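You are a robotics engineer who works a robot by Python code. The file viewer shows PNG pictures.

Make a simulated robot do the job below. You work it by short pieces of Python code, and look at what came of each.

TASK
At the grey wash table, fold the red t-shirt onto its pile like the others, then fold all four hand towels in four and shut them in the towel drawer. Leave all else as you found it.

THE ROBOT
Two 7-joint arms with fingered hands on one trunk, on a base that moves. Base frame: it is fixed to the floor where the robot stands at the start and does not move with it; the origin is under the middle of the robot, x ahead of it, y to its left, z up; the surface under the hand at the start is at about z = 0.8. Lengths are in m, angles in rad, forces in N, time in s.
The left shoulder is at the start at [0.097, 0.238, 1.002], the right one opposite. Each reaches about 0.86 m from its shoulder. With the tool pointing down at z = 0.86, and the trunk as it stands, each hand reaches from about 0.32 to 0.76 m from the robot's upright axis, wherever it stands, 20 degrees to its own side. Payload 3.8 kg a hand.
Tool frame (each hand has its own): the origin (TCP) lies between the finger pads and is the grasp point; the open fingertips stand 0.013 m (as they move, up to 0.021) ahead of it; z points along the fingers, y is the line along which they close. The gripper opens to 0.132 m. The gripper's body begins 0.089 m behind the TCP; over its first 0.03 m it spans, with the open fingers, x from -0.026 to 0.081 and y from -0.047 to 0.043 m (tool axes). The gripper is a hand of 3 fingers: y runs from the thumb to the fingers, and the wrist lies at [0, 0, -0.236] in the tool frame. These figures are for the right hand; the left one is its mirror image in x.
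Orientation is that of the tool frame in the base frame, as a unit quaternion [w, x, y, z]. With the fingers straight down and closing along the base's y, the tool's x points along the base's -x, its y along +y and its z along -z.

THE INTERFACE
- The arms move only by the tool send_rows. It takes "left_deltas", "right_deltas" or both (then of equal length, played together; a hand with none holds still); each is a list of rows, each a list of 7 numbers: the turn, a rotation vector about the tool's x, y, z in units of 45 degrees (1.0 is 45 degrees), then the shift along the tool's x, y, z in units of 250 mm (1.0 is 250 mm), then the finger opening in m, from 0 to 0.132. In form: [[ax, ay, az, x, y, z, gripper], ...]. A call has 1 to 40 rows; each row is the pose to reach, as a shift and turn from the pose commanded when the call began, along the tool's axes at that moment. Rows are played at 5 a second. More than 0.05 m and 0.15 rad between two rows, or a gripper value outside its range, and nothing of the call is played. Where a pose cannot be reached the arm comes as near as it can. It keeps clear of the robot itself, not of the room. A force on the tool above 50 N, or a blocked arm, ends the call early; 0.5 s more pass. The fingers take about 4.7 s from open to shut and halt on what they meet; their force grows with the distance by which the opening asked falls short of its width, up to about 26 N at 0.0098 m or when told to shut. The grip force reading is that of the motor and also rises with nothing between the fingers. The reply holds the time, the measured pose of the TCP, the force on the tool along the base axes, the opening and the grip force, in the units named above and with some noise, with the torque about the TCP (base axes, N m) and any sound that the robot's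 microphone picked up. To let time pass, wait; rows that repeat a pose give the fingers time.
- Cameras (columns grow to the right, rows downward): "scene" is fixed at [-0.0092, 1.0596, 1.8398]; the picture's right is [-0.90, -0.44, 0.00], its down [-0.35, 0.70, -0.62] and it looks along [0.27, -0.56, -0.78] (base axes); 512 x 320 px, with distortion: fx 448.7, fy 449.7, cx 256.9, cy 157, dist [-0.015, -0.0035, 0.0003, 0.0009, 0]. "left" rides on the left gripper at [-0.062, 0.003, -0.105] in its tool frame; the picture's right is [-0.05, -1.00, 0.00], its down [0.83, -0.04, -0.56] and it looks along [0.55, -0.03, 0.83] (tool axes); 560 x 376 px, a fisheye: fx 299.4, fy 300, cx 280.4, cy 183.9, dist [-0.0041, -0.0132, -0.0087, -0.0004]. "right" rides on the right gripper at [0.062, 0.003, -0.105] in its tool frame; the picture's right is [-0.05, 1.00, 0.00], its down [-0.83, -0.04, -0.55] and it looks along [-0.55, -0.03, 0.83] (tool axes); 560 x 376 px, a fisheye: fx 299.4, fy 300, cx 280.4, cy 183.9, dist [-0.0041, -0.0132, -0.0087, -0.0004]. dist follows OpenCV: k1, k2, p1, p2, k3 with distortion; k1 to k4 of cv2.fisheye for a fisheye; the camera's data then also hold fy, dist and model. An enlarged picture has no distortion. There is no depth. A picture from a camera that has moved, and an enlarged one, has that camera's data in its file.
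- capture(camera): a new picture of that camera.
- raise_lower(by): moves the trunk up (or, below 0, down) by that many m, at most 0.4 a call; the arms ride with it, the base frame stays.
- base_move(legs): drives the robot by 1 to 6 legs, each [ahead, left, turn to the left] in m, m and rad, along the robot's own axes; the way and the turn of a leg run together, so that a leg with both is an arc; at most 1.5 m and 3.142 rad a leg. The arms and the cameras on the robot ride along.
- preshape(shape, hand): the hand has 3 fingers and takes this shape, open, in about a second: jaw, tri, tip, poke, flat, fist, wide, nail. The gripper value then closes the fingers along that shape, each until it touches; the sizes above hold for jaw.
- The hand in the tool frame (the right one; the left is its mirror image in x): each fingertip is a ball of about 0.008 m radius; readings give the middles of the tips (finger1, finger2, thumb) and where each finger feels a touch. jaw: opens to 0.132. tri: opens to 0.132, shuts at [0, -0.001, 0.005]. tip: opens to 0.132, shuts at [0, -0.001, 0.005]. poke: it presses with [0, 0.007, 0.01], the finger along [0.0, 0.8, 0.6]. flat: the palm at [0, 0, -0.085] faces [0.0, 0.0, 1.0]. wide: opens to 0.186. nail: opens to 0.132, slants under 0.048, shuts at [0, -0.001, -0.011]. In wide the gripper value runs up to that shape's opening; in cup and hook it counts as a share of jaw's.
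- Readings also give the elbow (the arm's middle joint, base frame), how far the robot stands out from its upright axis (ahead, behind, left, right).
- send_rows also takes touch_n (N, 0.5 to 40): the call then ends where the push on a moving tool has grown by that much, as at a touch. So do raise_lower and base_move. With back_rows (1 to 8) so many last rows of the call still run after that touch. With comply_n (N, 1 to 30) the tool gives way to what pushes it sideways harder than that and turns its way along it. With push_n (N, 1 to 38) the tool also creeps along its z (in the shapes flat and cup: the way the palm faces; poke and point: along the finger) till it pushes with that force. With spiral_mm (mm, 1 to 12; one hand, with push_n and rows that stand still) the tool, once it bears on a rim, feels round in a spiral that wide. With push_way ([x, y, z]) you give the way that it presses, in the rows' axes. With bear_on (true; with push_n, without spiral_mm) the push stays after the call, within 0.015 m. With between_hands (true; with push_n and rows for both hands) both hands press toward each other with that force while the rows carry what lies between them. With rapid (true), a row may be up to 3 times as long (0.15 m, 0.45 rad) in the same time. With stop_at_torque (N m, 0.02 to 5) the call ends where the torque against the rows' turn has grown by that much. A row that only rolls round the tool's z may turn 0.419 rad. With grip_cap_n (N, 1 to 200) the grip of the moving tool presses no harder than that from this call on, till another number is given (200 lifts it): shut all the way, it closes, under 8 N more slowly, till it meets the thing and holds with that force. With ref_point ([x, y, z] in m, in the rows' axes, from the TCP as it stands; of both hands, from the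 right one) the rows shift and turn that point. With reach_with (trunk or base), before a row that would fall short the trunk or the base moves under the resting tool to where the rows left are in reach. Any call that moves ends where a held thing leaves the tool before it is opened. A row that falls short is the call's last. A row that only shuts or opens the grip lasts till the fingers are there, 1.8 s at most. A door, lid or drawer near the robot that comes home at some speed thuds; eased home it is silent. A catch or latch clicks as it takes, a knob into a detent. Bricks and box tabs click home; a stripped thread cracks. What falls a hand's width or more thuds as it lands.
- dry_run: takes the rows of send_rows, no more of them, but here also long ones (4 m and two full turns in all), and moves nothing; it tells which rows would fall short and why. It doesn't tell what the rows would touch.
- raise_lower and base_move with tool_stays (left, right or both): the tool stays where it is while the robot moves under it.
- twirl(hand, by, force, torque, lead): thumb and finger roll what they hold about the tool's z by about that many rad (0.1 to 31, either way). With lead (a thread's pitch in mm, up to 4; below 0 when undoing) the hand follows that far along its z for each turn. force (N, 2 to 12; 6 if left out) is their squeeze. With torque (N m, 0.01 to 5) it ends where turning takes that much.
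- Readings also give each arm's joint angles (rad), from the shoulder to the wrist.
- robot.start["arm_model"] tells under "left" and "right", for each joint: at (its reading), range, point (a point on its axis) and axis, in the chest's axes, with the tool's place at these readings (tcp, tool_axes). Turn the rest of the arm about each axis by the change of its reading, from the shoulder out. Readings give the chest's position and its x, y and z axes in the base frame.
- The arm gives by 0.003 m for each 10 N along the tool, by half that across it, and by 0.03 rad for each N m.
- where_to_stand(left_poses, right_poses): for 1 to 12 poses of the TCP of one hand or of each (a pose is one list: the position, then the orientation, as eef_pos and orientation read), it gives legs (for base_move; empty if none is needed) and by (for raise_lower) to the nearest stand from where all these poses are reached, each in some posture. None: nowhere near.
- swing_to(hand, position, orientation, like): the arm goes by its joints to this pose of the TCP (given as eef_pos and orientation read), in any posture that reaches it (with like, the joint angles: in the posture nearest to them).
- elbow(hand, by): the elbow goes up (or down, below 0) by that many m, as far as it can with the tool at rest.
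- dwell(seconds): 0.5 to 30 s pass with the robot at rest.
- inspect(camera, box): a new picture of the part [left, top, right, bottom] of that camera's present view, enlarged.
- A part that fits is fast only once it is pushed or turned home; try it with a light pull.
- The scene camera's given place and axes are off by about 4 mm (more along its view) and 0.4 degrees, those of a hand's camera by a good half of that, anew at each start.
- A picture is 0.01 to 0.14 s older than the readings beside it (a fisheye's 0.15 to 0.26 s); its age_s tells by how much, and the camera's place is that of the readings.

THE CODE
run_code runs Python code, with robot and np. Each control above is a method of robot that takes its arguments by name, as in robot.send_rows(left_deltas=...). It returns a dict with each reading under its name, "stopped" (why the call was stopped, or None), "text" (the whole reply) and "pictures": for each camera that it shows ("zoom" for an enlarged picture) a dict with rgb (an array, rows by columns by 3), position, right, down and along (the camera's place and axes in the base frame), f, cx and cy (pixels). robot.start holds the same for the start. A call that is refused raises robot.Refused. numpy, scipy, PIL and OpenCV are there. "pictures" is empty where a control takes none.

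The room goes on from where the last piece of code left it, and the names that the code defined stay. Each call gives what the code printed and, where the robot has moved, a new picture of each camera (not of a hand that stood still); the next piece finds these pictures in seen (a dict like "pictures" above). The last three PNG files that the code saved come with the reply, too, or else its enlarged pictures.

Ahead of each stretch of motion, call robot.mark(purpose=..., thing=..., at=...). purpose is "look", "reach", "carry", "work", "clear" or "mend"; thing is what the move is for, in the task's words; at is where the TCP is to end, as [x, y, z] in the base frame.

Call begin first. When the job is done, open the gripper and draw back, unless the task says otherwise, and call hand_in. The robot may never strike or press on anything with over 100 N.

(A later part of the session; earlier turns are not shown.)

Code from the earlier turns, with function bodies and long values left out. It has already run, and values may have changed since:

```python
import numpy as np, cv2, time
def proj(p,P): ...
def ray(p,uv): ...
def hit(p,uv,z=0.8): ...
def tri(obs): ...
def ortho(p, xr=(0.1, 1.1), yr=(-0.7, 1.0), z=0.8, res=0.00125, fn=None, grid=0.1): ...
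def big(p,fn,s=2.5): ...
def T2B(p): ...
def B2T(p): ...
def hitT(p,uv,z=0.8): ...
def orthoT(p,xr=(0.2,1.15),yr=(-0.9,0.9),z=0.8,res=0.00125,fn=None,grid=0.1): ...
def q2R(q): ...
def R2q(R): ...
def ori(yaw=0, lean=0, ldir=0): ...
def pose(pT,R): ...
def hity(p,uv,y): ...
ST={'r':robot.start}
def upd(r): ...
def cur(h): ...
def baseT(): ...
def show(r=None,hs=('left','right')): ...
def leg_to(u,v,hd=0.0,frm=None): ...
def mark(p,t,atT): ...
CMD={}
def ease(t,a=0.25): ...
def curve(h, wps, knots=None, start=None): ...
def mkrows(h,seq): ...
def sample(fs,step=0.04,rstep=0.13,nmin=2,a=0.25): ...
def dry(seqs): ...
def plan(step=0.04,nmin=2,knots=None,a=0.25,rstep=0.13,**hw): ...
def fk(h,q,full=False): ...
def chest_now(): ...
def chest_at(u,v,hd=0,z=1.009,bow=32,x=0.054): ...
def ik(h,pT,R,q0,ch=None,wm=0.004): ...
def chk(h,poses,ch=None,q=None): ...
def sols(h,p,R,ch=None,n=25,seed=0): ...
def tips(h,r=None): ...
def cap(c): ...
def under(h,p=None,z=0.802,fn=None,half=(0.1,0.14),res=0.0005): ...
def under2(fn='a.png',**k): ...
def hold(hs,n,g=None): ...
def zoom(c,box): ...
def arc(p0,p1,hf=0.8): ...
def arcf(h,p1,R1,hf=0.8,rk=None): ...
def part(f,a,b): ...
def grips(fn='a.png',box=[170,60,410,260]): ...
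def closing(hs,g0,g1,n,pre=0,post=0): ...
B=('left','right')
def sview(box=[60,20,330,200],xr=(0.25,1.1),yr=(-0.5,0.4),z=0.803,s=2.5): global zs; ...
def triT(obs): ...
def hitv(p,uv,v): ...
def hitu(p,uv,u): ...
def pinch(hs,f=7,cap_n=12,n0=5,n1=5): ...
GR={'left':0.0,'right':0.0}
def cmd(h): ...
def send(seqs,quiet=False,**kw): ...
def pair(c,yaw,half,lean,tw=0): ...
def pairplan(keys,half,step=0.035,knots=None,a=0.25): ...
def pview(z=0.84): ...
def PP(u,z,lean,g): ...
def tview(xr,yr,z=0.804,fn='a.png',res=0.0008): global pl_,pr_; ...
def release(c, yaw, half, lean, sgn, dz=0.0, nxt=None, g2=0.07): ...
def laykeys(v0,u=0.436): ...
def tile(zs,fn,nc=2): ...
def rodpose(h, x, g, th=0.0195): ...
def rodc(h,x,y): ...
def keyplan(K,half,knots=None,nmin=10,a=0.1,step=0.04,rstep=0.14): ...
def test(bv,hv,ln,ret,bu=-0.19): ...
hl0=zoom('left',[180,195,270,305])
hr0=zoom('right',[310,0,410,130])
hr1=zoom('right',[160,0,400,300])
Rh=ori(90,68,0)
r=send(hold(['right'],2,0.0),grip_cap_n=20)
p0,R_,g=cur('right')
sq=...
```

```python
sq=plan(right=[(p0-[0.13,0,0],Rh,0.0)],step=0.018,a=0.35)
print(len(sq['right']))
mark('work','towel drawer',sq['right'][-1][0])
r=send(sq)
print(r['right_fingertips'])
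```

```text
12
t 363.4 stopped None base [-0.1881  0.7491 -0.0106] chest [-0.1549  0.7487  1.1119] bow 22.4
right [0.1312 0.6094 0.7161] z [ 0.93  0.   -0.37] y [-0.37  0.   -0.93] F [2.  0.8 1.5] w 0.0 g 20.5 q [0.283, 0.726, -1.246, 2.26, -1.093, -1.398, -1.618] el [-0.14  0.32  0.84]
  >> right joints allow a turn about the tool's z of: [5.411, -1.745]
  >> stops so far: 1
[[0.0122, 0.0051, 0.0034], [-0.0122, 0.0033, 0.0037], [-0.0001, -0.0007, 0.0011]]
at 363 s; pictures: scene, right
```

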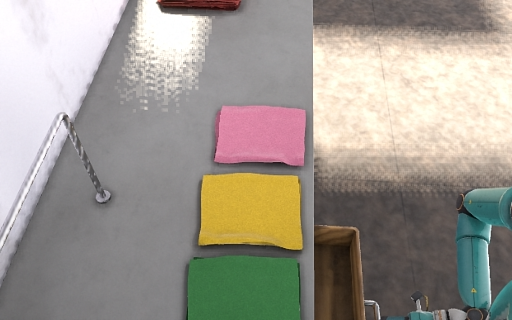

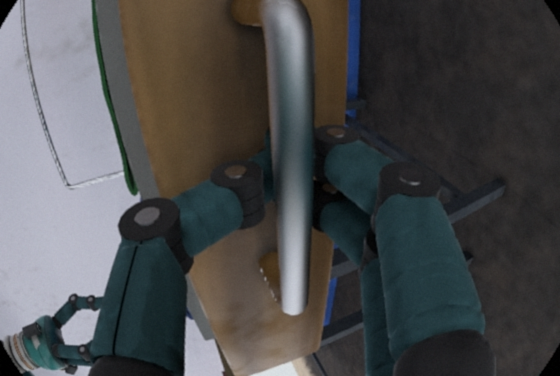

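```python
ps=cap('scene');print(hitT(ps,(358,229),0.77),hitT(ps,(365,318),0.77))
mark('work','towel drawer',[-0.004,0.61,0.716])
b=baseT()
r=upd(robot.base_move(legs=[leg_to(b[0]-0.135,b[1],b[2])],touch_n=14));CMD.clear();show()
zs=zoom('scene',[290,200,480,320]);big(zs,'s.png',2.4)
```

```text
[[0.1595 0.3658 0.77  ]] [[0.1578 0.6056 0.77  ]]
t 368.8 stopped None base [-0.3178  0.7512 -0.0106] chest [-0.2882  0.7487  1.1118] bow 22.4
left [0.157  0.8739 0.92  ] z [ 0.26 -0.   -0.97] y [-0.97  0.01 -0.26] F [-0.4  0.4  0.1] w 0.0386 g 0.0 q [1.847, 1.119, -1.262, 2.124, -1.719, 1.496, 1.442] el [0.03 1.17 1.16]
right [-0.0023  0.6096  0.7165] z [ 0.93  0.   -0.37] y [-0.37  0.   -0.93] F [0.5 0.4 1.2] w 0.0 g 19.9 q [0.283, 0.726, -1.246, 2.26, -1.093, -1.398, -1.62] el [-0.28  0.32  0.84]
  >> stops so far: 1
at 369 s; pictures: scene, right, left, s.png
```

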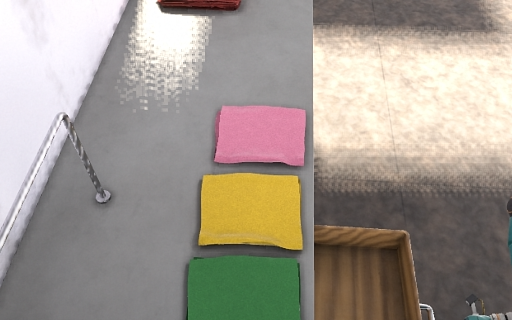

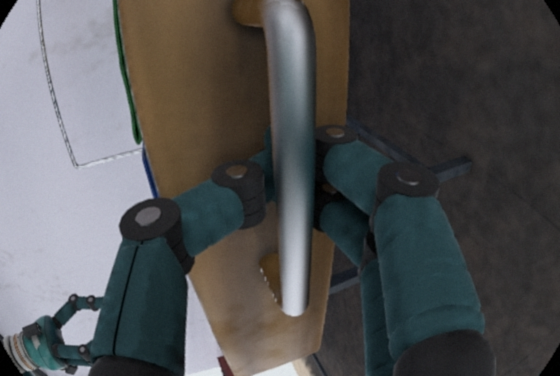

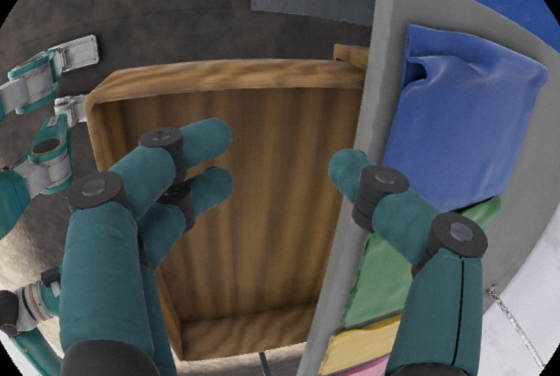

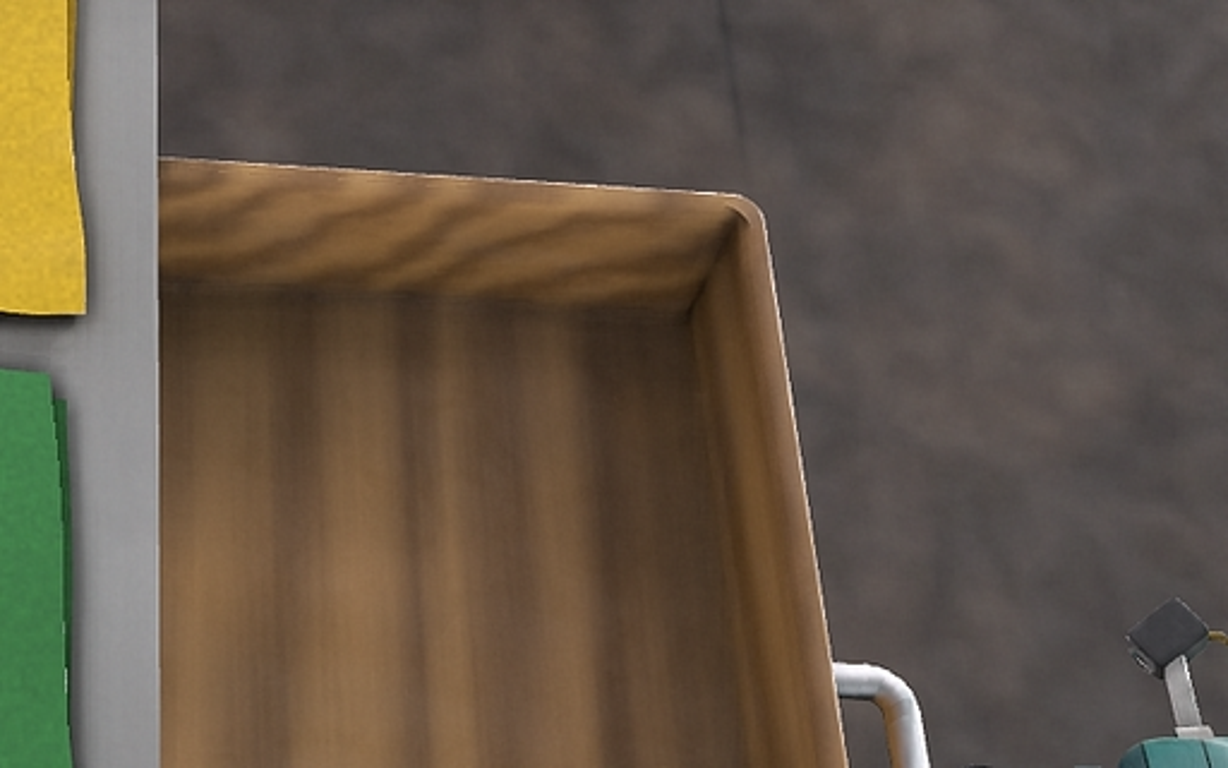

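```python
l1=zoom('left',[130,270,350,376]);l2=zoom('left',[70,40,220,160]);l3=zoom('left',[280,30,400,130]);tile([l1,l2,l3],'a.png',3)
k=2.4
print('top outer',hitT(zs,(755/k,200/k),0.77),'top inner',hitT(zs,(742/k,212/k),0.77),'side top',hitT(zs,(170/k,158/k),0.77),'front top',hitT(zs,(845/k,760/k),0.77))
for z_ in (0.675,0.68,0.685): print('floor corner',hitT(zs,(692/k,318/k),z_),hitT(zs,(170/k,283/k),z_))
```

```text
[(560, 560, 3), (560, 560, 3), (560, 560, 3)]
top outer [[0.027  0.3633 0.77  ]] top inner [[0.0332 0.3695 0.77  ]] side top [[0.2732 0.3618 0.77  ]] front top [[0.0247 0.5984 0.77  ]]
floor corner [[0.031  0.3704 0.675 ]] [[0.2635 0.3708 0.675 ]]
floor corner [[0.0326 0.373  0.68  ]] [[0.264  0.3734 0.68  ]]
floor corner [[0.0341 0.3757 0.685 ]] [[0.2646 0.3761 0.685 ]]
at 369 s; pictures: a.png
```

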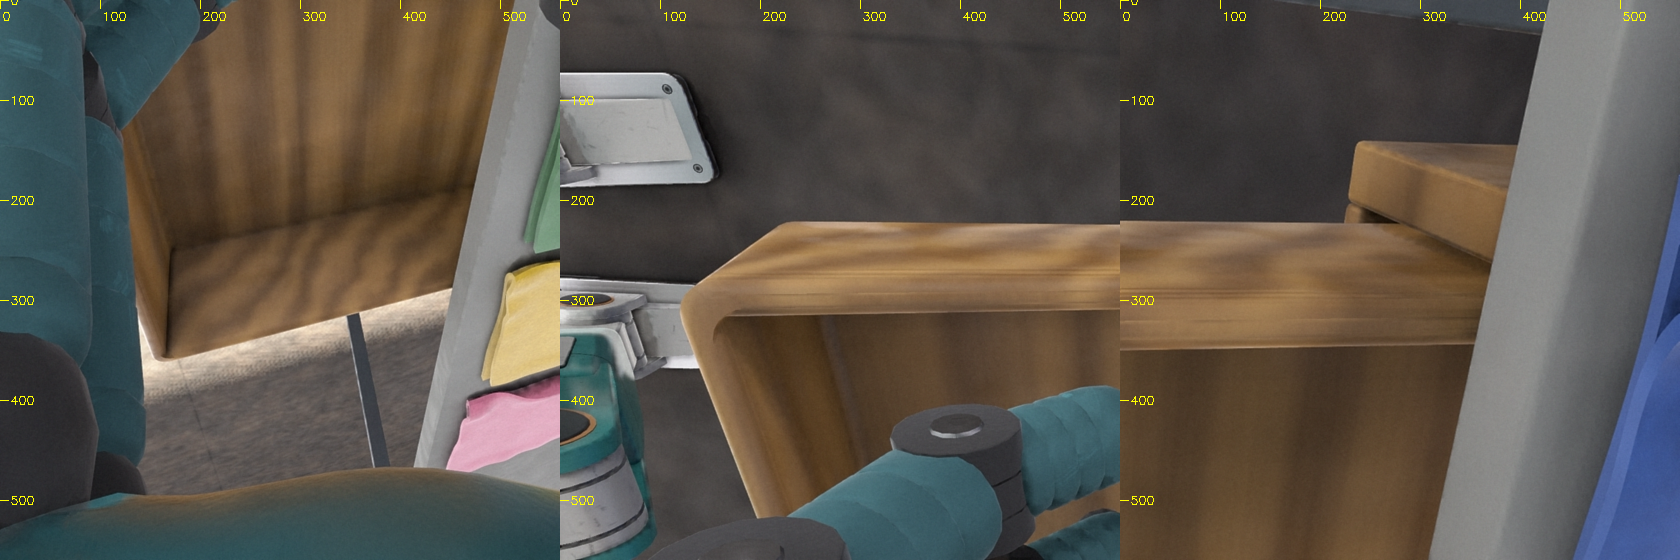

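```python
print('floor corner R',triT([(zs,(692/k,318/k)),(l1,(171,250))]),'top corner R',triT([(zs,(742/k,212/k)),(l1,(166,354))]))
print('left inner top',hitT(l2,(160,319),0.768),hitT(l3,(350,343),0.768),'left outer top',hitT(l2,(200,278),0.768),'front outer',hitT(l2,(155,400),0.768),'front inner',hitT(l2,(185,400),0.768))
print('outer bottom',hitv(l2,(228,223),0.855))
for v_ in (0.36,0.365,0.37): print(hitv(l1,(171,250),v_),hitv(l1,(166,354),v_))
print('table edge',hitT(l3,(370,300),0.80),hitT(l3,(420,300),0.80))
```

```text
floor corner R (array([0.0298, 0.3728, 0.6805]), array([0.0028, 0.0028])) top corner R (array([0.0288, 0.3672, 0.7667]), array([0.0031, 0.0031]))
left inner top [[0.0313 0.864  0.768 ]] [[0.2842 0.8624 0.768 ]] left outer top [[0.0451 0.8754 0.768 ]] front outer [[0.0219 0.8394 0.768 ]] front inner [[0.03   0.8389 0.768 ]]
outer bottom [[-0.0001  0.855   0.5697]]
[[0.0248 0.36   0.6736]] [[0.0245 0.36   0.7643]]
[[0.0258 0.365  0.6766]] [[0.0254 0.365  0.7666]]
[[0.0267 0.37   0.6796]] [[0.0263 0.37   0.7688]]
table edge [[0.2671 0.88   0.8   ]] [[0.2785 0.8798 0.8   ]]
at 369 s; pictures: none, as the robot has not moved
```

```python
b=baseT();print(b)
def t2(P):
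    sq=plan(right=[(np.array(p,float),ori(90,l,0),0.038) for p,l in P],step=0.03,a=0.2)
    print(len(sq['right']),dry(sq));return sq
end=[([0.17,0.66,0.87],5),([b[0]+0.62,b[1]-0.068,0.885],0)]
t2([([-0.033,0.61,0.725],55),([-0.035,0.61,0.76],28),([-0.02,0.62,0.80],5),([0.05,0.63,0.83],0)]+end)
t2([([-0.033,0.60,0.725],55),([-0.04,0.57,0.745],20),([-0.03,0.56,0.78],-5),([0.03,0.58,0.82],-10)]+end)
t2([([-0.033,0.60,0.725],58),([-0.04,0.48,0.745],40),([-0.035,0.38,0.79],20),([0.04,0.40,0.84],5),([0.14,0.52,0.87],0)]+end[1:])
t2([([-0.033,0.60,0.725],55),([-0.045,0.60,0.725],25),([-0.045,0.60,0.745],0),([-0.02,0.60,0.79],-12),([0.05,0.62,0.83],-8)]+end)
```

```text
[-0.3178  0.7512 -0.0106]
34 right hand would fall short: row 9, 10, 11, 12, 13, 14, 15, 16, 17, 18, 19, 20, 21, 22, 23, 24, 25, 26, 27, 28, 29, 30, 31, 32, 33, 34 (row 9: joint 4 at its end (1 is at the shoulder); short by 0.008 m and 0.122 rad; another posture of the arm reaches the last pose; with reach_with the robot looks for a place from which the rows are in reach)
38 right hand would fall short: row 9, 10, 11, 12, 13, 14, 15, 16, 17, 18, 19, 20, 21, 22, 23, 24, 25, 26, 27, 28, 29, 30, 31, 32, 33, 34, 35, 36, 37, 38 (row 9: joint 4 at its end (1 is at the shoulder); short by 0.006 m and 0.087 rad; another posture of the arm reaches the last pose; with reach_with the robot looks for a place from which the rows are in reach)
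40 right hand would fall short: row 8, 9, 10, 11, 12, 13, 14, 15, 16, 17, 18, 19, 20, 21, 22, 23, 24, 25, 26, 27, 28, 29, 30, 31, 32, 33, 34, 35, 36, 37, 38, 39, 40 (row 8: joint 4 at its end (1 is at the shoulder); short by 0.008 m and 0.017 rad; another posture of the arm reaches the last pose; with reach_with the robot looks for a place from which the rows are in reach)
35 right hand would fall short: row 8, 9, 10, 11, 12, 13, 14, 15, 16, 17, 18, 19, 20, 21, 22, 23, 24, 25, 26, 27, 28, 29, 30, 31, 32, 33, 34, 35 (row 8: joint 4 at its end (1 is at the shoulder); short by 0.002 m and 0.07 rad; another posture of the arm reaches the last pose; with reach_with the robot looks for a place from which the rows are in reach)
at 369 s; pictures: scene
```

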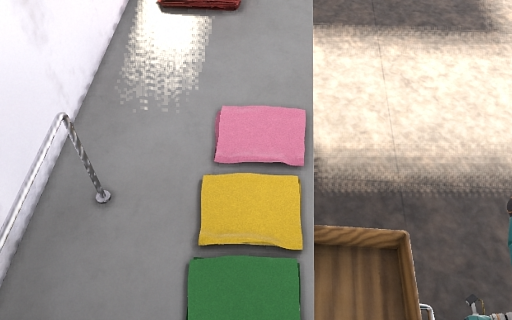

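```python
bu=b[0]
for P in ([([bu+0.385,0.61,0.745],52),([bu+0.405,0.615,0.81],28),([bu+0.48,0.64,0.87],12),([bu+0.62,b[1]-0.068,0.885],0)],
          [([bu+0.385,0.61,0.75],65),([bu+0.43,0.615,0.83],55),([bu+0.53,0.64,0.88],30),([bu+0.62,b[1]-0.068,0.885],0)],
          [([bu+0.385,0.62,0.735],35),([bu+0.40,0.63,0.79],10),([bu+0.48,0.65,0.86],0),([bu+0.62,b[1]-0.068,0.885],0)]):
    t2(P)
print(ST['r']['right_joint angles'])
```

```text
22 every row is in reach
21 every row is in reach
27 every row is in reach
[0.283, 0.726, -1.246, 2.26, -1.093, -1.398, -1.62]
at 369 s; pictures: scene
```

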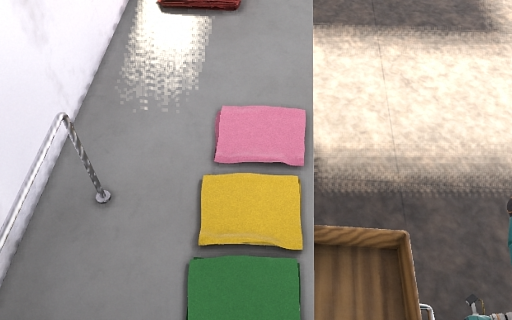

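```python
mark('clear','towel drawer',[-0.112,0.61,0.716])
r=send(hold(['right'],2,0.042))
b=baseT()
r=upd(robot.base_move(legs=[leg_to(b[0]-0.105,b[1]+0.01,b[2])]));CMD.clear();show()
b=baseT();bu,bv=b[0],b[1]
PR=[([bu+0.385,bv-0.14,0.748],52,0.05),([bu+0.405,bv-0.135,0.815],28,0.06),([bu+0.48,bv-0.11,0.872],12,0.07),([bu+0.607,bv-0.072,0.885],0,0.07)]
pl0=cur('left')[0];pl1=np.array([bu+0.607,bv+0.062,0.885])
PL=[(pl0+(pl1-pl0)*f,15*(1-f),0.04+0.03*f) for f in (0.1,0.3,0.6,1)]
sq=plan(right=[(np.array(p,float),ori(90,l,0),g) for p,l,g in PR],left=[(np.array(p,float),ori(90,l,0),g) for p,l,g in PL],knots=[0.24,0.52,0.76,1],step=0.035,a=0.2)
d=dry(sq);print(len(sq['left']),d)
tile([zoom('right',[160,0,400,300])],'a.png',1)
```

```text
t 370.4 stopped None base [-0.3179  0.7512 -0.0106] chest [-0.289   0.749   1.1121] bow 22.4
right [-0.0038  0.6095  0.7161] z [ 0.93  0.   -0.37] y [-0.37  0.   -0.93] F [-4.  -0.6 -0.2] w 0.0428 g 0.0 q [0.279, 0.726, -1.248, 2.26, -1.094, -1.398, -1.618] el [-0.28  0.32  0.84]
  >> left_mean force: [-0.57, 0.11, 0.18]
  >> right_mean force: [-1.94, -1.25, -0.26]
  >> right_touch: [-, -, [0.0047, -0.0339, 0.0139]]
  >> right joints allow a turn about the tool's z of: [5.411, -1.745]
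  >> stops so far: 1
t 372.0 stopped None base [-0.4227  0.7588 -0.0056] chest [-0.395   0.7591  1.1119] bow 22.4
left [0.0505 0.8846 0.9204] z [ 0.26 -0.   -0.97] y [-0.97  0.   -0.26] F [-0.6  0.3  0.3] w 0.0386 g 0.1 q [1.847, 1.119, -1.262, 2.124, -1.719, 1.496, 1.44] el [-0.08  1.18  1.16]
right [-0.1081  0.6198  0.7168] z [ 0.93  0.   -0.37] y [-0.37  0.   -0.93] F [-0.8 -1.   0.6] w 0.0409 g 0.0 q [0.283, 0.726, -1.246, 2.262, -1.091, -1.396, -1.62] el [-0.38  0.33  0.84]
  >> stops so far: 1
19 every row is in reach
[(560, 560, 3)]
at 372 s; pictures: scene, right, left, a.png
```

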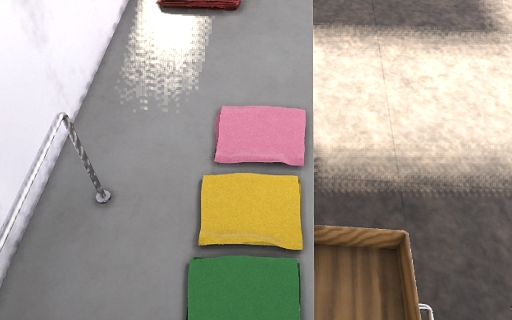

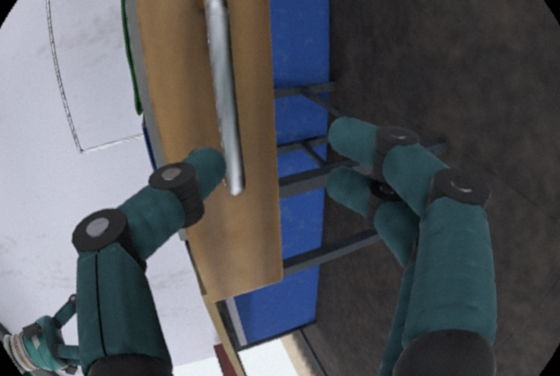

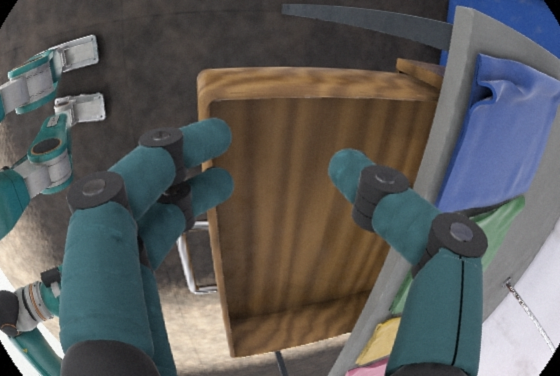

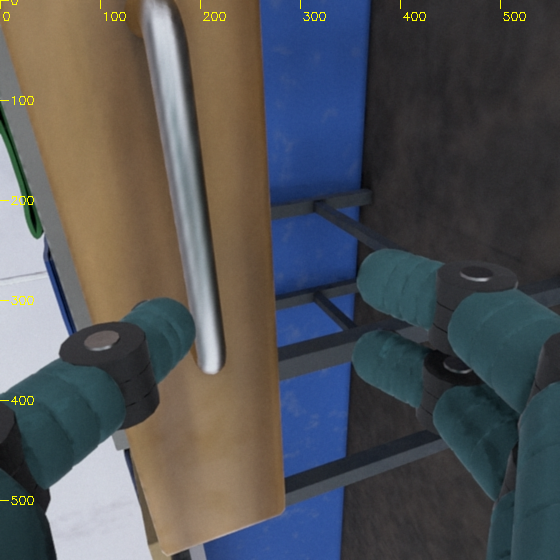

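```python
mark('reach','blue hand towel',[0.427,0.892,0.885])
r=send(sq)
assert not r['stopped']
r=upd(robot.base_move(legs=[leg_to(-0.18,0.828,0)]));CMD.clear();show()
tview((0.25,0.65),(0.66,1.0),z=0.809,fn='a.png',res=0.0006)
```

```text
t 376.2 stopped None base [-0.4232  0.7588 -0.0056] chest [-0.3945  0.7591  1.1115] bow 22.4
right [0.184  0.6875 0.8844] z [-0. -0. -1.] y [-1. -0.  0.] F [-0.4 -0.2  0.4] w 0.0694 g 0.1 q [1.747, 0.552, -0.969, 1.087, 1.314, -1.744, -2.299] el [-0.03  0.49  1.08]
left [0.1845 0.8208 0.8843] z [-0. -0. -1.] y [-1. -0.  0.] F [-0.4  0.1  0.1] w 0.0688 g 0.2 q [1.892, 0.637, -1.299, 1.115, -1.552, 1.559, 0.895] el [-0.02  1.03  1.12]
  >> left joints allow a turn about the tool's z of: [3.84, -2.094]
  >> right joints allow a turn about the tool's z of: [5.411, -0.698]
  >> stops so far: 1
t 378.3 stopped None base [-0.1828  0.828  -0.0006] chest [-0.1514  0.8277  1.1115] bow 22.5
left [0.4272 0.8922 0.8842] z [-0. -0. -1.] y [-1.   -0.01  0.  ] F [-0.5  0.2 -0.2] w 0.0688 g 0.2 q [1.892, 0.639, -1.299, 1.119, -1.553, 1.559, 0.897] el [0.22 1.11 1.12]
right [0.4277 0.7589 0.8838] z [-0.  0. -1.] y [-1.   -0.01  0.  ] F [-0.4 -0.2  0.4] w 0.0695 g 0.0 q [1.745, 0.553, -0.969, 1.091, 1.312, -1.744, -2.295] el [0.21 0.56 1.08]
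  >> stops so far: 1
at 378 s; pictures: scene, right, left, a.png
```

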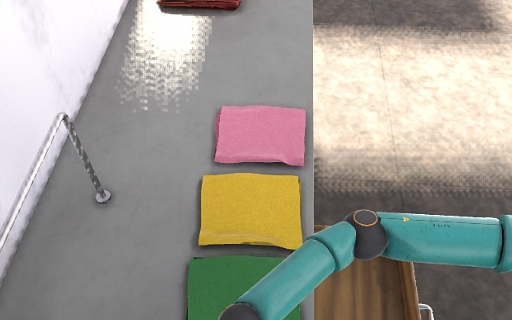

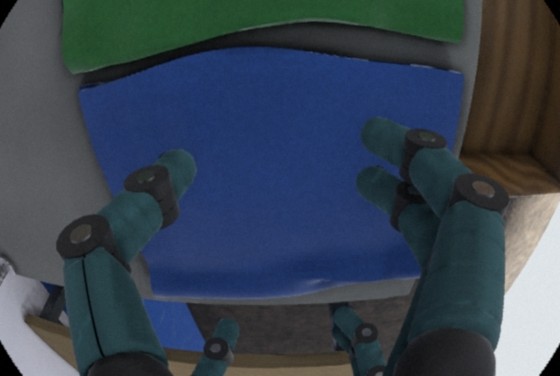

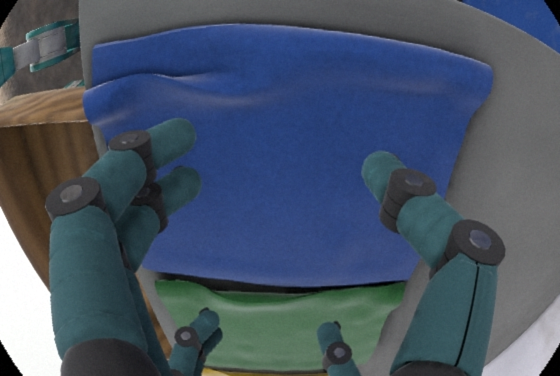

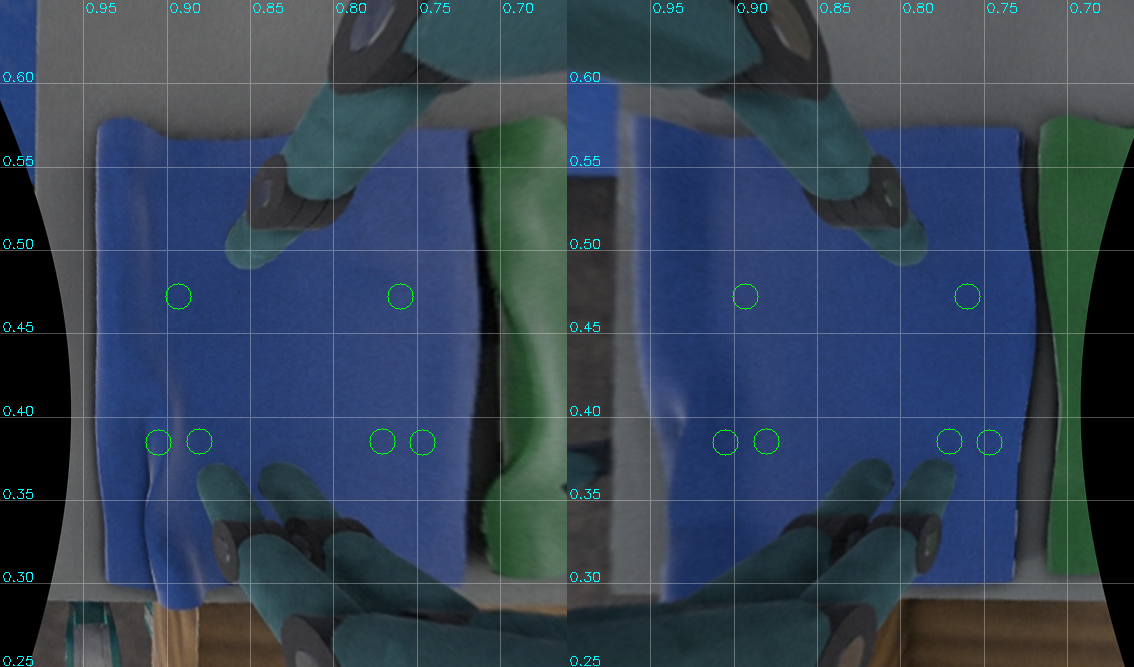

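```python
def down_pinch(c,yaw,half,thing,g=0.07):
    L,Rr=pair(c,yaw,half,0)
    sq=plan(left=[(L[0]+[0,0,0.025],L[1],g),(L[0],L[1],g)],right=[(Rr[0]+[0,0,0.025],Rr[1],g),(Rr[0],Rr[1],g)],step=0.02,nmin=5)
    d=dry(sq);print(d);assert 'every row' in d
    mark('reach',thing,L[0])
    r=send(sq,quiet=True)
    return pinch(B,cap_n=12,n0=4,n1=6)
r=down_pinch([0.420,0.830,0.825],90,0.064,'blue hand towel')
grips()
```

```text
every row is in reach
left z 0.8204 F [0.1, 0.5, 5.5] T [ 0.06  0.04 -0.01]
right z 0.8186 F [0.7, -0.3, 5.5] T [ 0.06  0.06 -0.03]
t 385.8 stopped None base [-0.1824  0.8282 -0.0006] chest [-0.1525  0.8279  1.1117] bow 22.4
left [0.4187 0.8933 0.8197] z [-0. -0. -1.] y [-1.  0.  0.] F [-1.5 -0.9  7.1] w 0.0108 g 12.0 q [1.794, 0.62, -1.332, 1.14, -1.607, 1.459, 0.906] el [0.21 1.11 1.09]
right [0.419  0.7669 0.8188] z [-0.  0. -1.] y [-1.   -0.01  0.  ] F [-1.4  1.   7. ] w 0.0093 g 11.5 q [1.646, 0.515, -1.0, 1.098, 1.251, -1.646, -2.285] el [0.21 0.56 1.04]
  >> left_mean force: [-1.04, -1.34, 5.99]
  >> right_mean force: [-1.66, 0.47, 6.53]
  >> left joints allow a turn about the tool's z of: [3.84, -2.094]
  >> right joints allow a turn about the tool's z of: [5.585, -0.698]
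  >> stops so far: 1
at 386 s; pictures: scene, right, left, a.png
```

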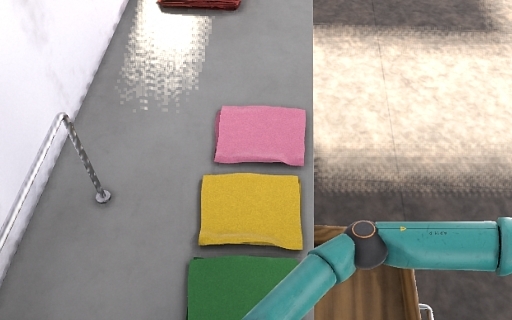

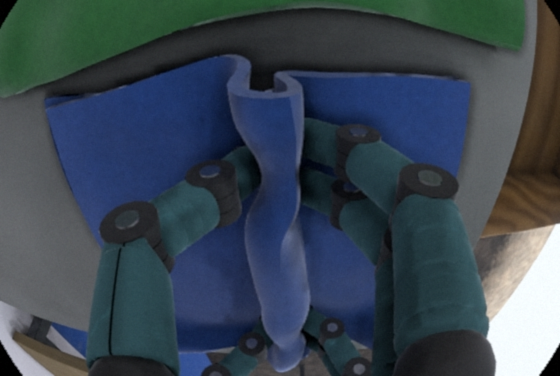

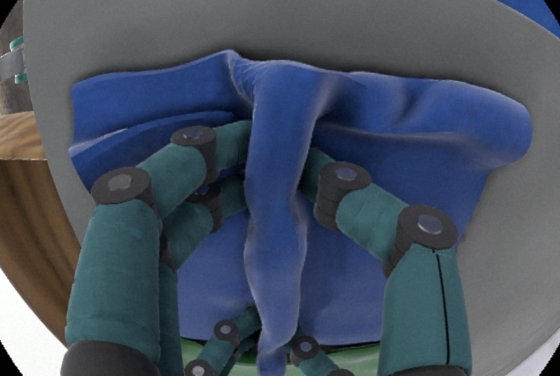

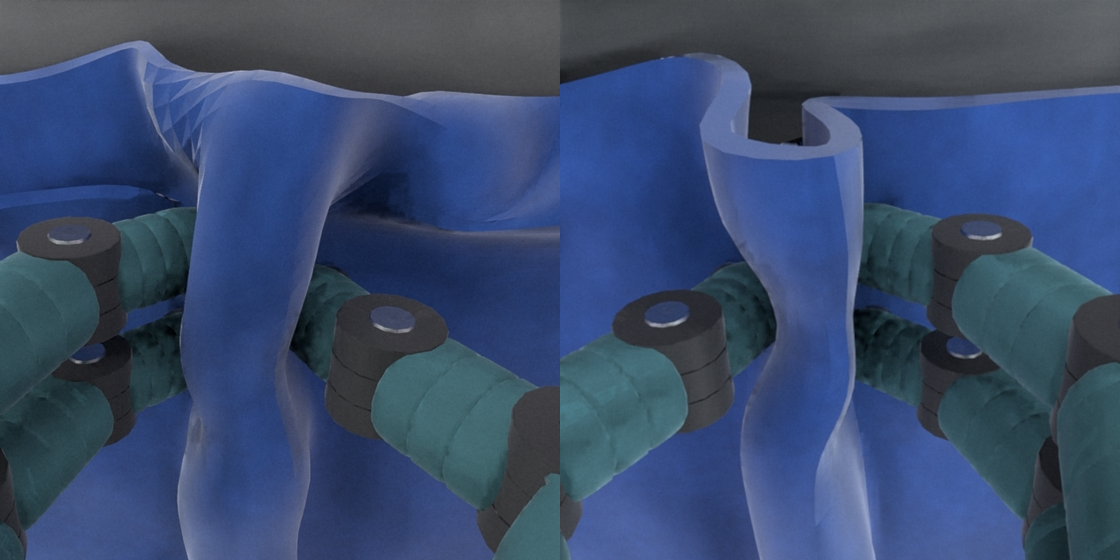

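```python
c0=(cmd('left')[0]+cmd('right')[0])/2
sq=pairplan([(c0,90,0),([0.418,0.829,0.90],90,0),([0.385,0.815,0.955],90,0)],0.064,step=0.025,a=0.25)
d=dry(sq);print(len(sq['left']),d);assert 'every row' in d
mark('work','blue hand towel',sq['left'][-1][0])
r=send(sq)
grips(box=[150,0,410,260])
```

```text
8 every row is in reach
t 388.6 stopped None base [-0.1824  0.8282 -0.0006] chest [-0.1517  0.8279  1.1123] bow 22.3
left [0.3856 0.8788 0.9512] z [ 0. -0. -1.] y [-1.   -0.01 -0.  ] F [-0.4 -0.6 -0.3] w 0.0104 g 11.9 q [1.97, 0.712, -1.246, 1.319, -1.487, 1.66, 1.054] el [0.21 1.12 1.16]
right [0.3845 0.7513 0.9511] z [-0.  0. -1.] y [-1.  0.  0.] F [0.  0.6 0.5] w 0.0089 g 12.2 q [1.833, 0.705, -1.016, 1.349, 1.497, -1.805, -2.117] el [0.21 0.52 1.12]
  >> left joints allow a turn about the tool's z of: [4.014, -1.92]
  >> right joints allow a turn about the tool's z of: [5.061, -0.873]
  >> stops so far: 1
at 389 s; pictures: scene, right, left, a.png
```

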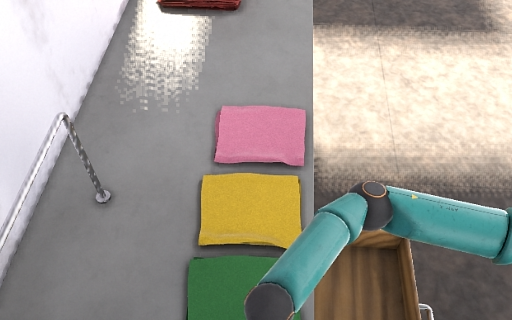

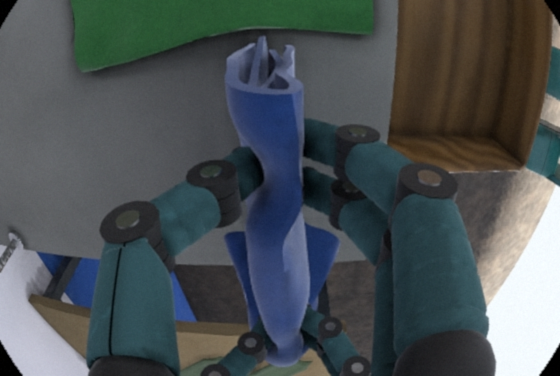

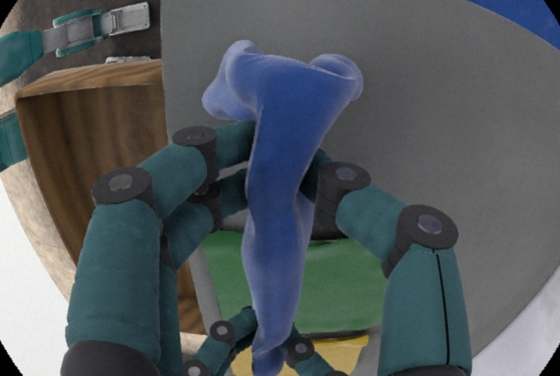

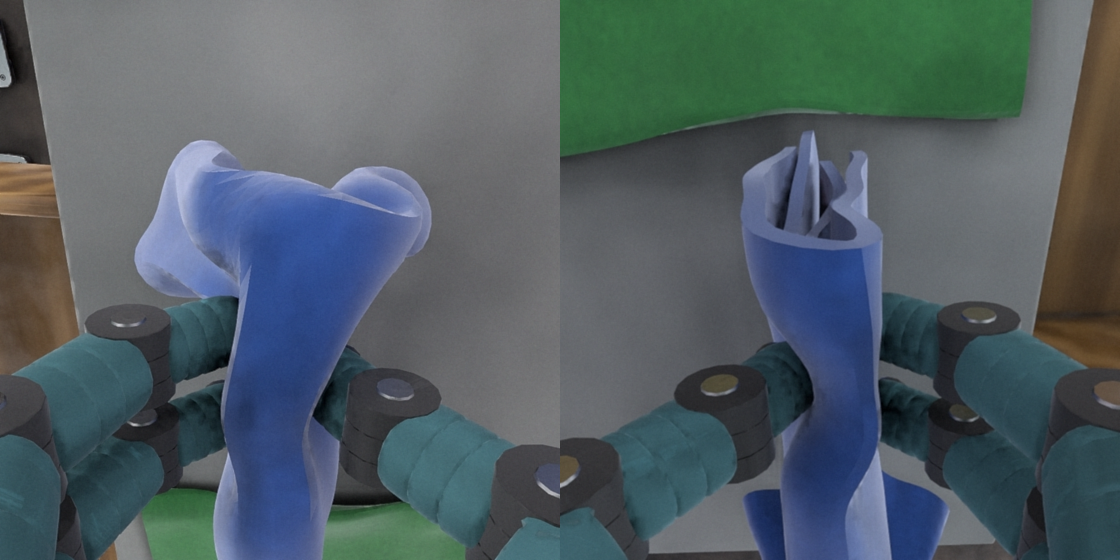

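```python
def drawer_keys(c0,vs,dz=0.0):
    return [(c0,90,0),([0.235,c0[1]+0.7*(vs-c0[1]),0.94],90,0),([0.122,vs,0.872+dz*0.5],90,-7),([0.092,vs,0.815+dz],90,-17),([0.113,vs,0.78+dz],90,-20),([0.152,vs,0.742+dz],90,-16),([0.198,vs,0.714+dz],90,-8)]
c0=(cmd('left')[0]+cmd('right')[0])/2
sq=pairplan(drawer_keys(c0,0.738),0.064,step=0.028,a=0.2,knots=[0.24,0.46,0.6,0.71,0.85,1])
d=dry(sq);print(len(sq['left']),d)
```

```text
30 every row is in reach
at 389 s; pictures: scene
```

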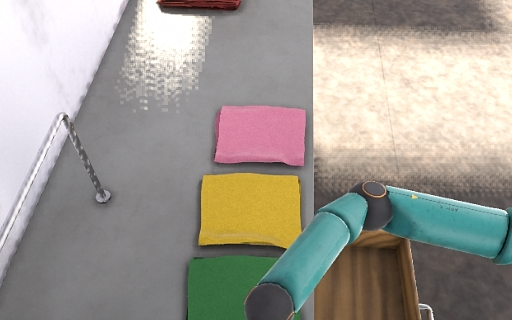

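```python
mark('carry','blue hand towel',sq['left'][-1][0])
r=send(sq)
grips(box=[150,0,410,260])
tview((0.0,0.32),(0.56,0.92),z=0.692,fn='b.png',res=0.0006)
```

```text
t 395.7 stopped None base [-0.1824  0.8282 -0.0006] chest [-0.1517  0.8279  1.1122] bow 22.4
left [0.1978 0.8029 0.7141] z [-0.14  0.01 -0.99] y [-0.99  0.    0.14] F [-0.7 -0.7 -0.1] w 0.0095 g 12.2 q [1.635, 0.503, -1.489, 1.681, -1.728, 1.349, 1.541] el [0.2  1.09 1.02]
right [0.1983 0.6742 0.7137] z [-0.14  0.   -0.99] y [-0.99  0.    0.14] F [0.  0.9 0. ] w 0.0085 g 12.0 q [1.297, 0.969, -1.218, 1.99, 1.288, -1.463, -1.852] el [0.13 0.4  1.  ]
  >> left joints allow a turn about the tool's z of: [4.538, -1.745]
  >> right joints allow a turn about the tool's z of: [5.061, -1.222]
  >> stops so far: 1
at 396 s; pictures: scene, right, left, a.png, b.png
```

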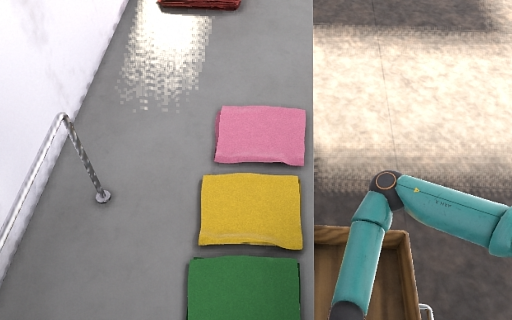

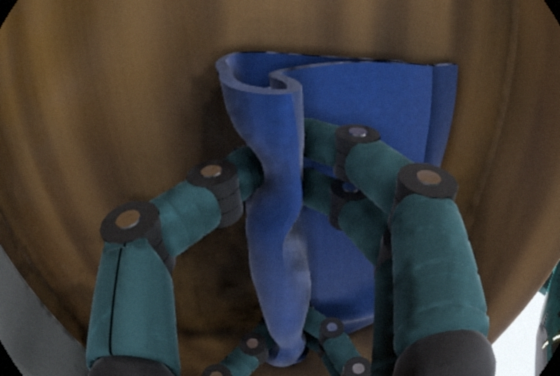

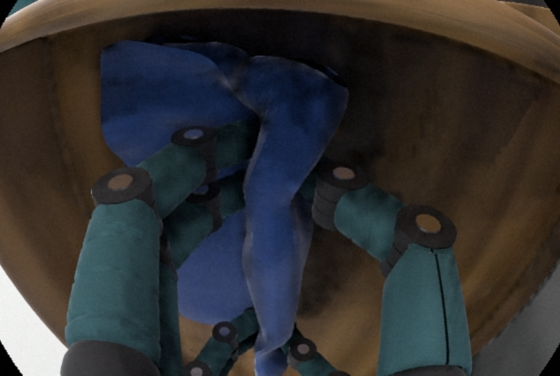

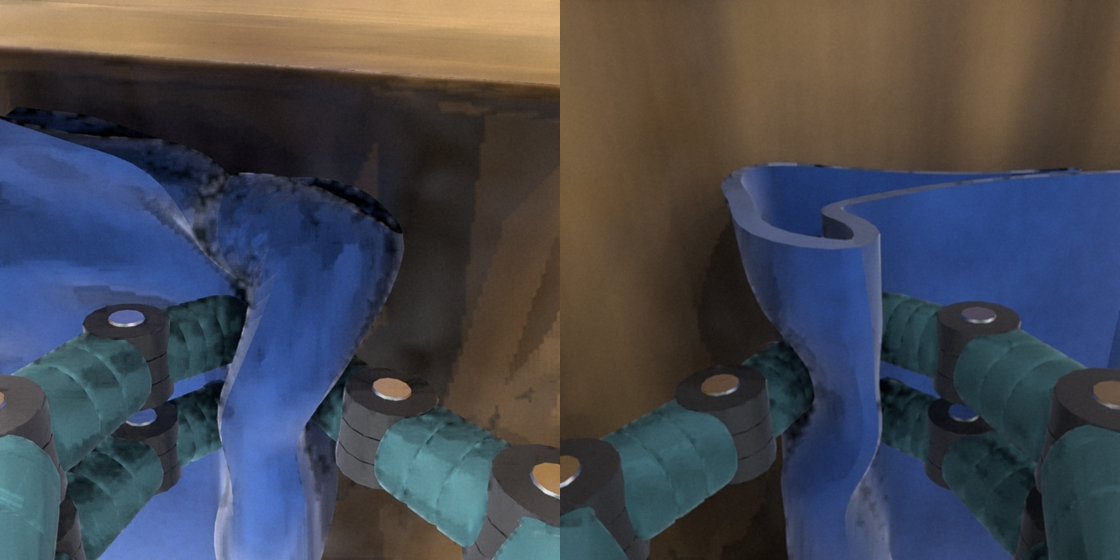

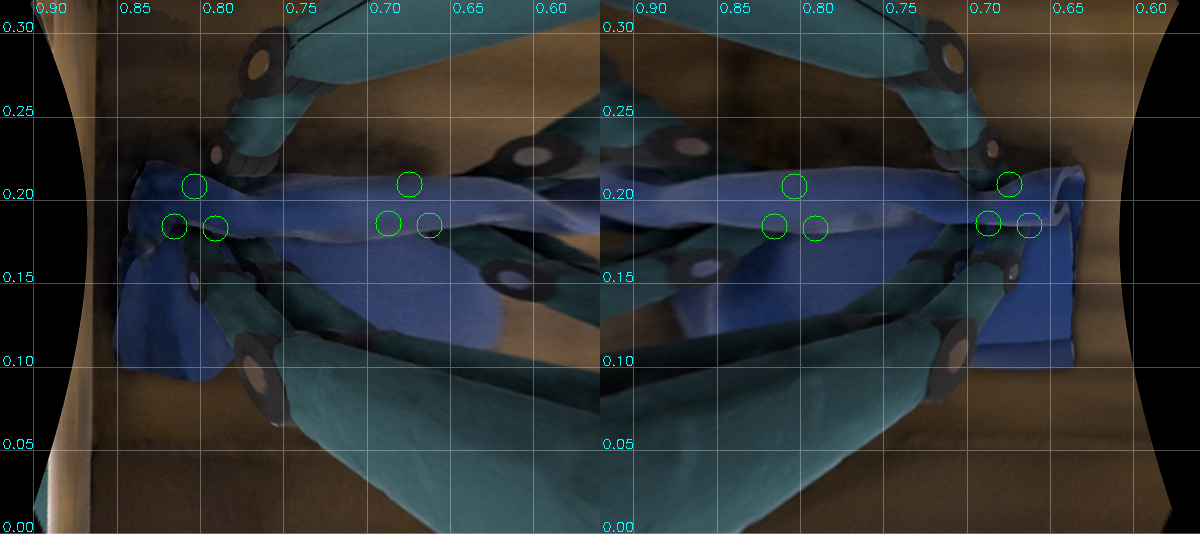

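```python
pl=cap('left');p_,R_,g_=cur('left')
def toolpt(uv,x):
    P=hitv(pl,uv,p_[1]+x)[0];return (R_.inv().apply(T2B(P)-T2B(p_))).round(4)
for nm,uv in (('shut hub',(429,223)),('shut outer',(455,228)),('shut prox',(468,330)),('0.04 hub',(461,238)),('0.04 outer',(488,242)),('0.04 prox',(481,330)),('0.07 hub',(481,241)),('0.07 outer',(505,245)),('0.04 dist hub',(387,181)),('fing hub .04',(90,187)),('fing outer .04',(63,195))):
    print(nm,toolpt(uv,0.011 if 'fing' not in nm else 0.023),toolpt(uv,0.0))
```

```text
shut hub [-0.0115 -0.0428 -0.0466] [-0.0004 -0.0527 -0.0337]
shut outer [-0.0115 -0.0511 -0.049 ] [-0.0005 -0.0628 -0.0366]
shut prox [-0.0116 -0.0396 -0.0818] [-0.0007 -0.0488 -0.0768]
0.04 hub [-0.0115 -0.0511 -0.0533] [-0.0005 -0.0628 -0.0419]
0.04 outer [-0.0116 -0.0606 -0.0556] [-0.0006 -0.0744 -0.0447]
0.04 prox [-0.0117 -0.0431 -0.0826] [-0.0007 -0.0531 -0.0777]
0.07 hub [-0.0116 -0.058  -0.055 ] [-0.0006 -0.0713 -0.044 ]
0.07 outer [-0.0116 -0.067  -0.0574] [-0.0006 -0.0823 -0.047 ]
0.04 dist hub [-0.0113 -0.0359 -0.0251] [-0.0003 -0.0443 -0.0076]
fing hub .04 [-0.0231  0.0475 -0.0524] [ 0.0002  0.075  -0.0205]
fing outer .04 [-0.0231  0.0541 -0.0565] [ 0.0003  0.0857 -0.0271]
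at 396 s; pictures: none, as the robot has not moved
```

```python
vs=0.738
K=[([0.21,vs,0.713],90,3,0.04),([0.225,vs,0.716],90,17,0.04),([0.225,vs,0.75],90,17,0.04),([0.213,vs-0.005,0.81],90,10,0.045),([0.205,vs-0.012,0.87],90,3,0.055)]
sq=keyplan(K,0.064,knots=[0.36,0.55,0.68,0.84,1],nmin=18)
d=dry(sq);print(len(sq['left']),d);assert 'every row' in d
mark('clear','blue hand towel',sq['left'][-1][0])
r=send(sq)
tview((0.0,0.32),(0.56,0.92),z=0.696,fn='b.png',res=0.0006)
```

```text
18 every row is in reach
t 399.9 stopped None base [-0.1824  0.8282 -0.0006] chest [-0.1516  0.8279  1.1121] bow 22.4
left [0.2049 0.7903 0.8699] z [ 0.05 -0.   -1.  ] y [-1.    0.   -0.05] F [-0.8  0.2  0. ] w 0.0541 g 0.0 q [1.892, 0.581, -1.326, 1.929, -1.641, 1.538, 1.756] el [0.22 1.09 1.12]
right [0.2054 0.6623 0.8698] z [ 0.06 -0.   -1.  ] y [-1.    0.   -0.06] F [-0.7 -0.1  0.2] w 0.0543 g 0.0 q [1.501, 1.157, -1.016, 2.293, 1.464, -1.635, -1.688] el [0.13 0.37 1.09]
  >> left joints allow a turn about the tool's z of: [4.712, -1.222]
  >> right joints allow a turn about the tool's z of: [4.712, -1.222]
  >> stops so far: 1
at 400 s; pictures: scene, right, left, b.png
```

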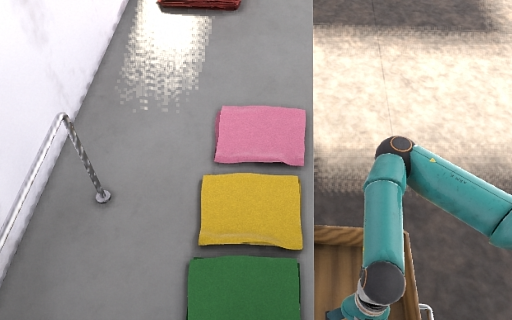

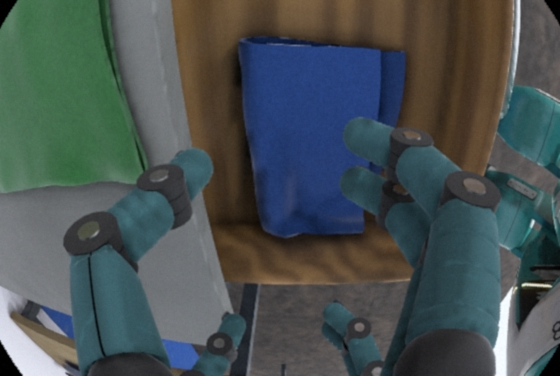

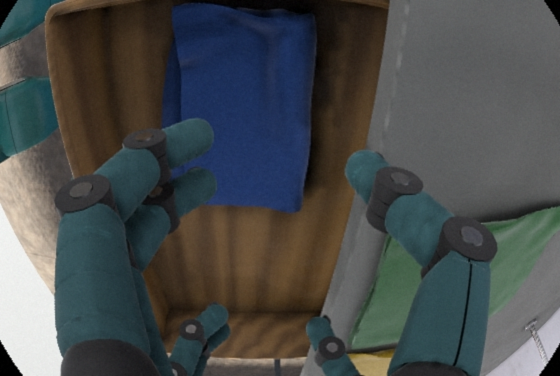

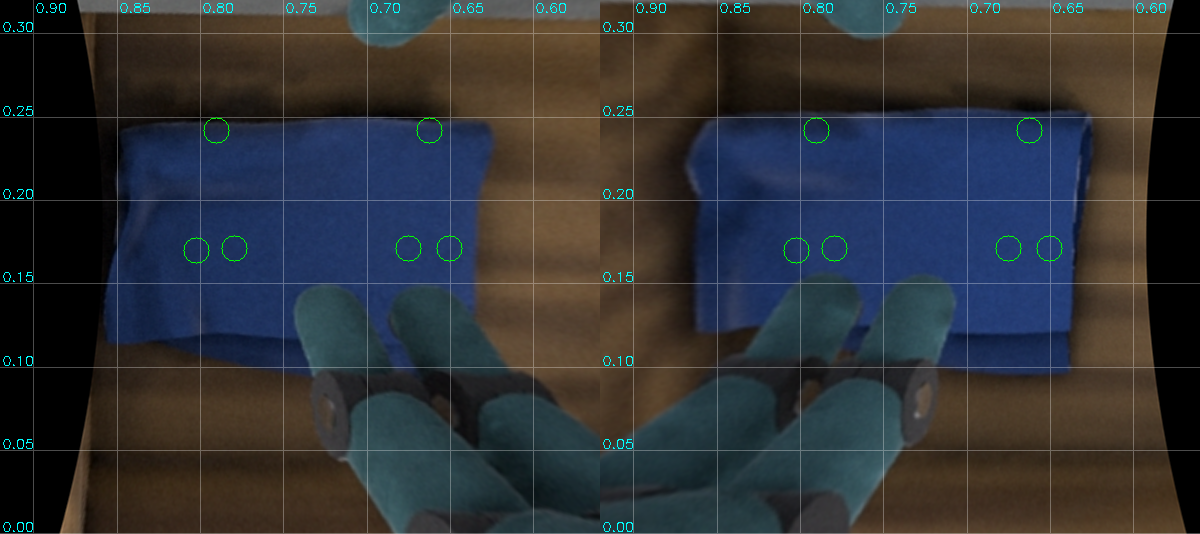

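```python
a=zoom('left',[140,0,340,220]);b_=zoom('right',[220,20,420,250]);tile([a,b_],'a.png')
```

```text
[(560, 560, 3), (560, 560, 3)]
at 400 s; pictures: a.png
```

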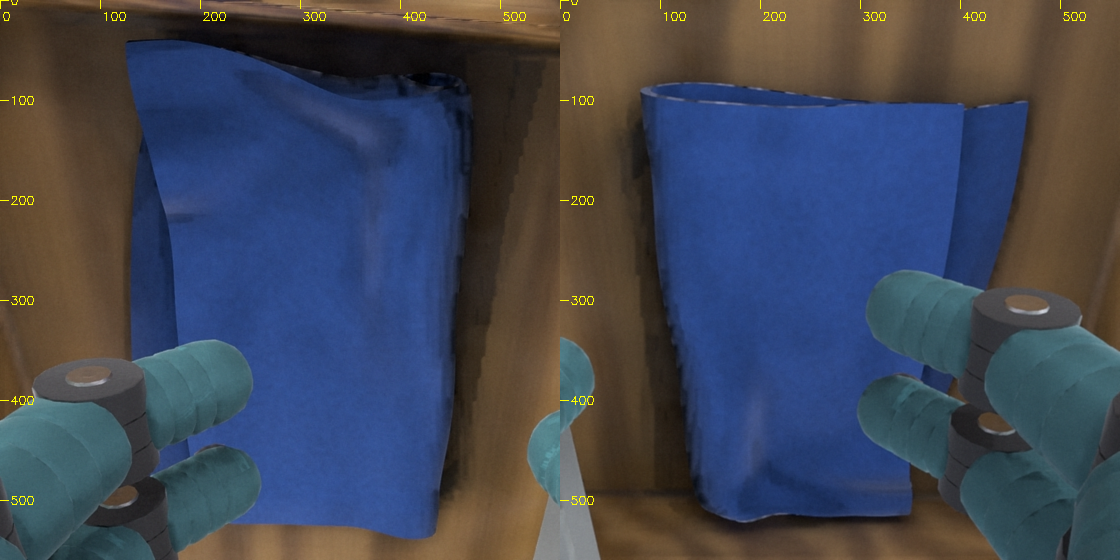

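```python
print('top left-near',triT([(a,(128,42)),(b_,(351,514))]))
print('top right-far',triT([(a,(425,537)),(b_,(95,98))]))
print('top left-far',triT([(a,(365,100)),(b_,(185,521))]))
```

```text
top left-near (array([0.12  , 0.8556, 0.7037]), array([0.0016, 0.0016]))
top right-far (array([0.2437, 0.6298, 0.7022]), array([0.002, 0.002]))
top left-far (array([0.21  , 0.8422, 0.7234]), array([0.0081, 0.0081]))
at 400 s; pictures: none, as the robot has not moved
```

```python
def to_hover(c,half,thing,z=0.875):
    c0=(cmd('left')[0]+cmd('right')[0])/2
    K=[([(c0[0]+c[0])/2,c0[1]+0.55*(c[1]-c0[1]),0.895],90,1,0.065),([c[0],c[1],z],90,0,0.07)]
    sq=keyplan(K,half,nmin=8,a=0.22,step=0.04)
    d=dry(sq);print(len(sq['left']),d);assert 'every row' in d
    mark('reach',thing,sq['left'][-1][0])
    return send(sq)
mark('reach','green hand towel',[0.432,0.663,0.875])
r=upd(robot.base_move(legs=[leg_to(-0.18,0.628,0)]));CMD.clear()
r=to_hover([0.432,0.597],0.066,'green hand towel')
tview((0.25,0.65),(0.43,0.77),z=0.809,fn='a.png',res=0.0006)
```

```text
8 every row is in reach
t 404.7 stopped None base [-0.1815  0.6267 -0.0076] chest [-0.1511  0.6286  1.1123] bow 22.4
left [0.4322 0.6628 0.875 ] z [ 0. -0. -1.] y [-1.  0. -0.] F [-1. -0.  0.] w 0.0692 g 0.1 q [1.895, 0.538, -1.297, 1.009, -1.571, 1.548, 0.878] el [0.22 0.88 1.12]
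right [0.4315 0.5312 0.8754] z [ 0. -0. -1.] y [-1.  0. -0.] F [-0.7 -0.1  0.7] w 0.0693 g 0.1 q [1.761, 0.646, -1.087, 1.129, 1.412, -1.66, -2.307] el [0.21 0.33 1.09]
  >> left joints allow a turn about the tool's z of: [3.84, -2.094]
  >> right joints allow a turn about the tool's z of: [5.411, -0.698]
  >> stops so far: 1
at 405 s; pictures: scene, right, left, a.png
```

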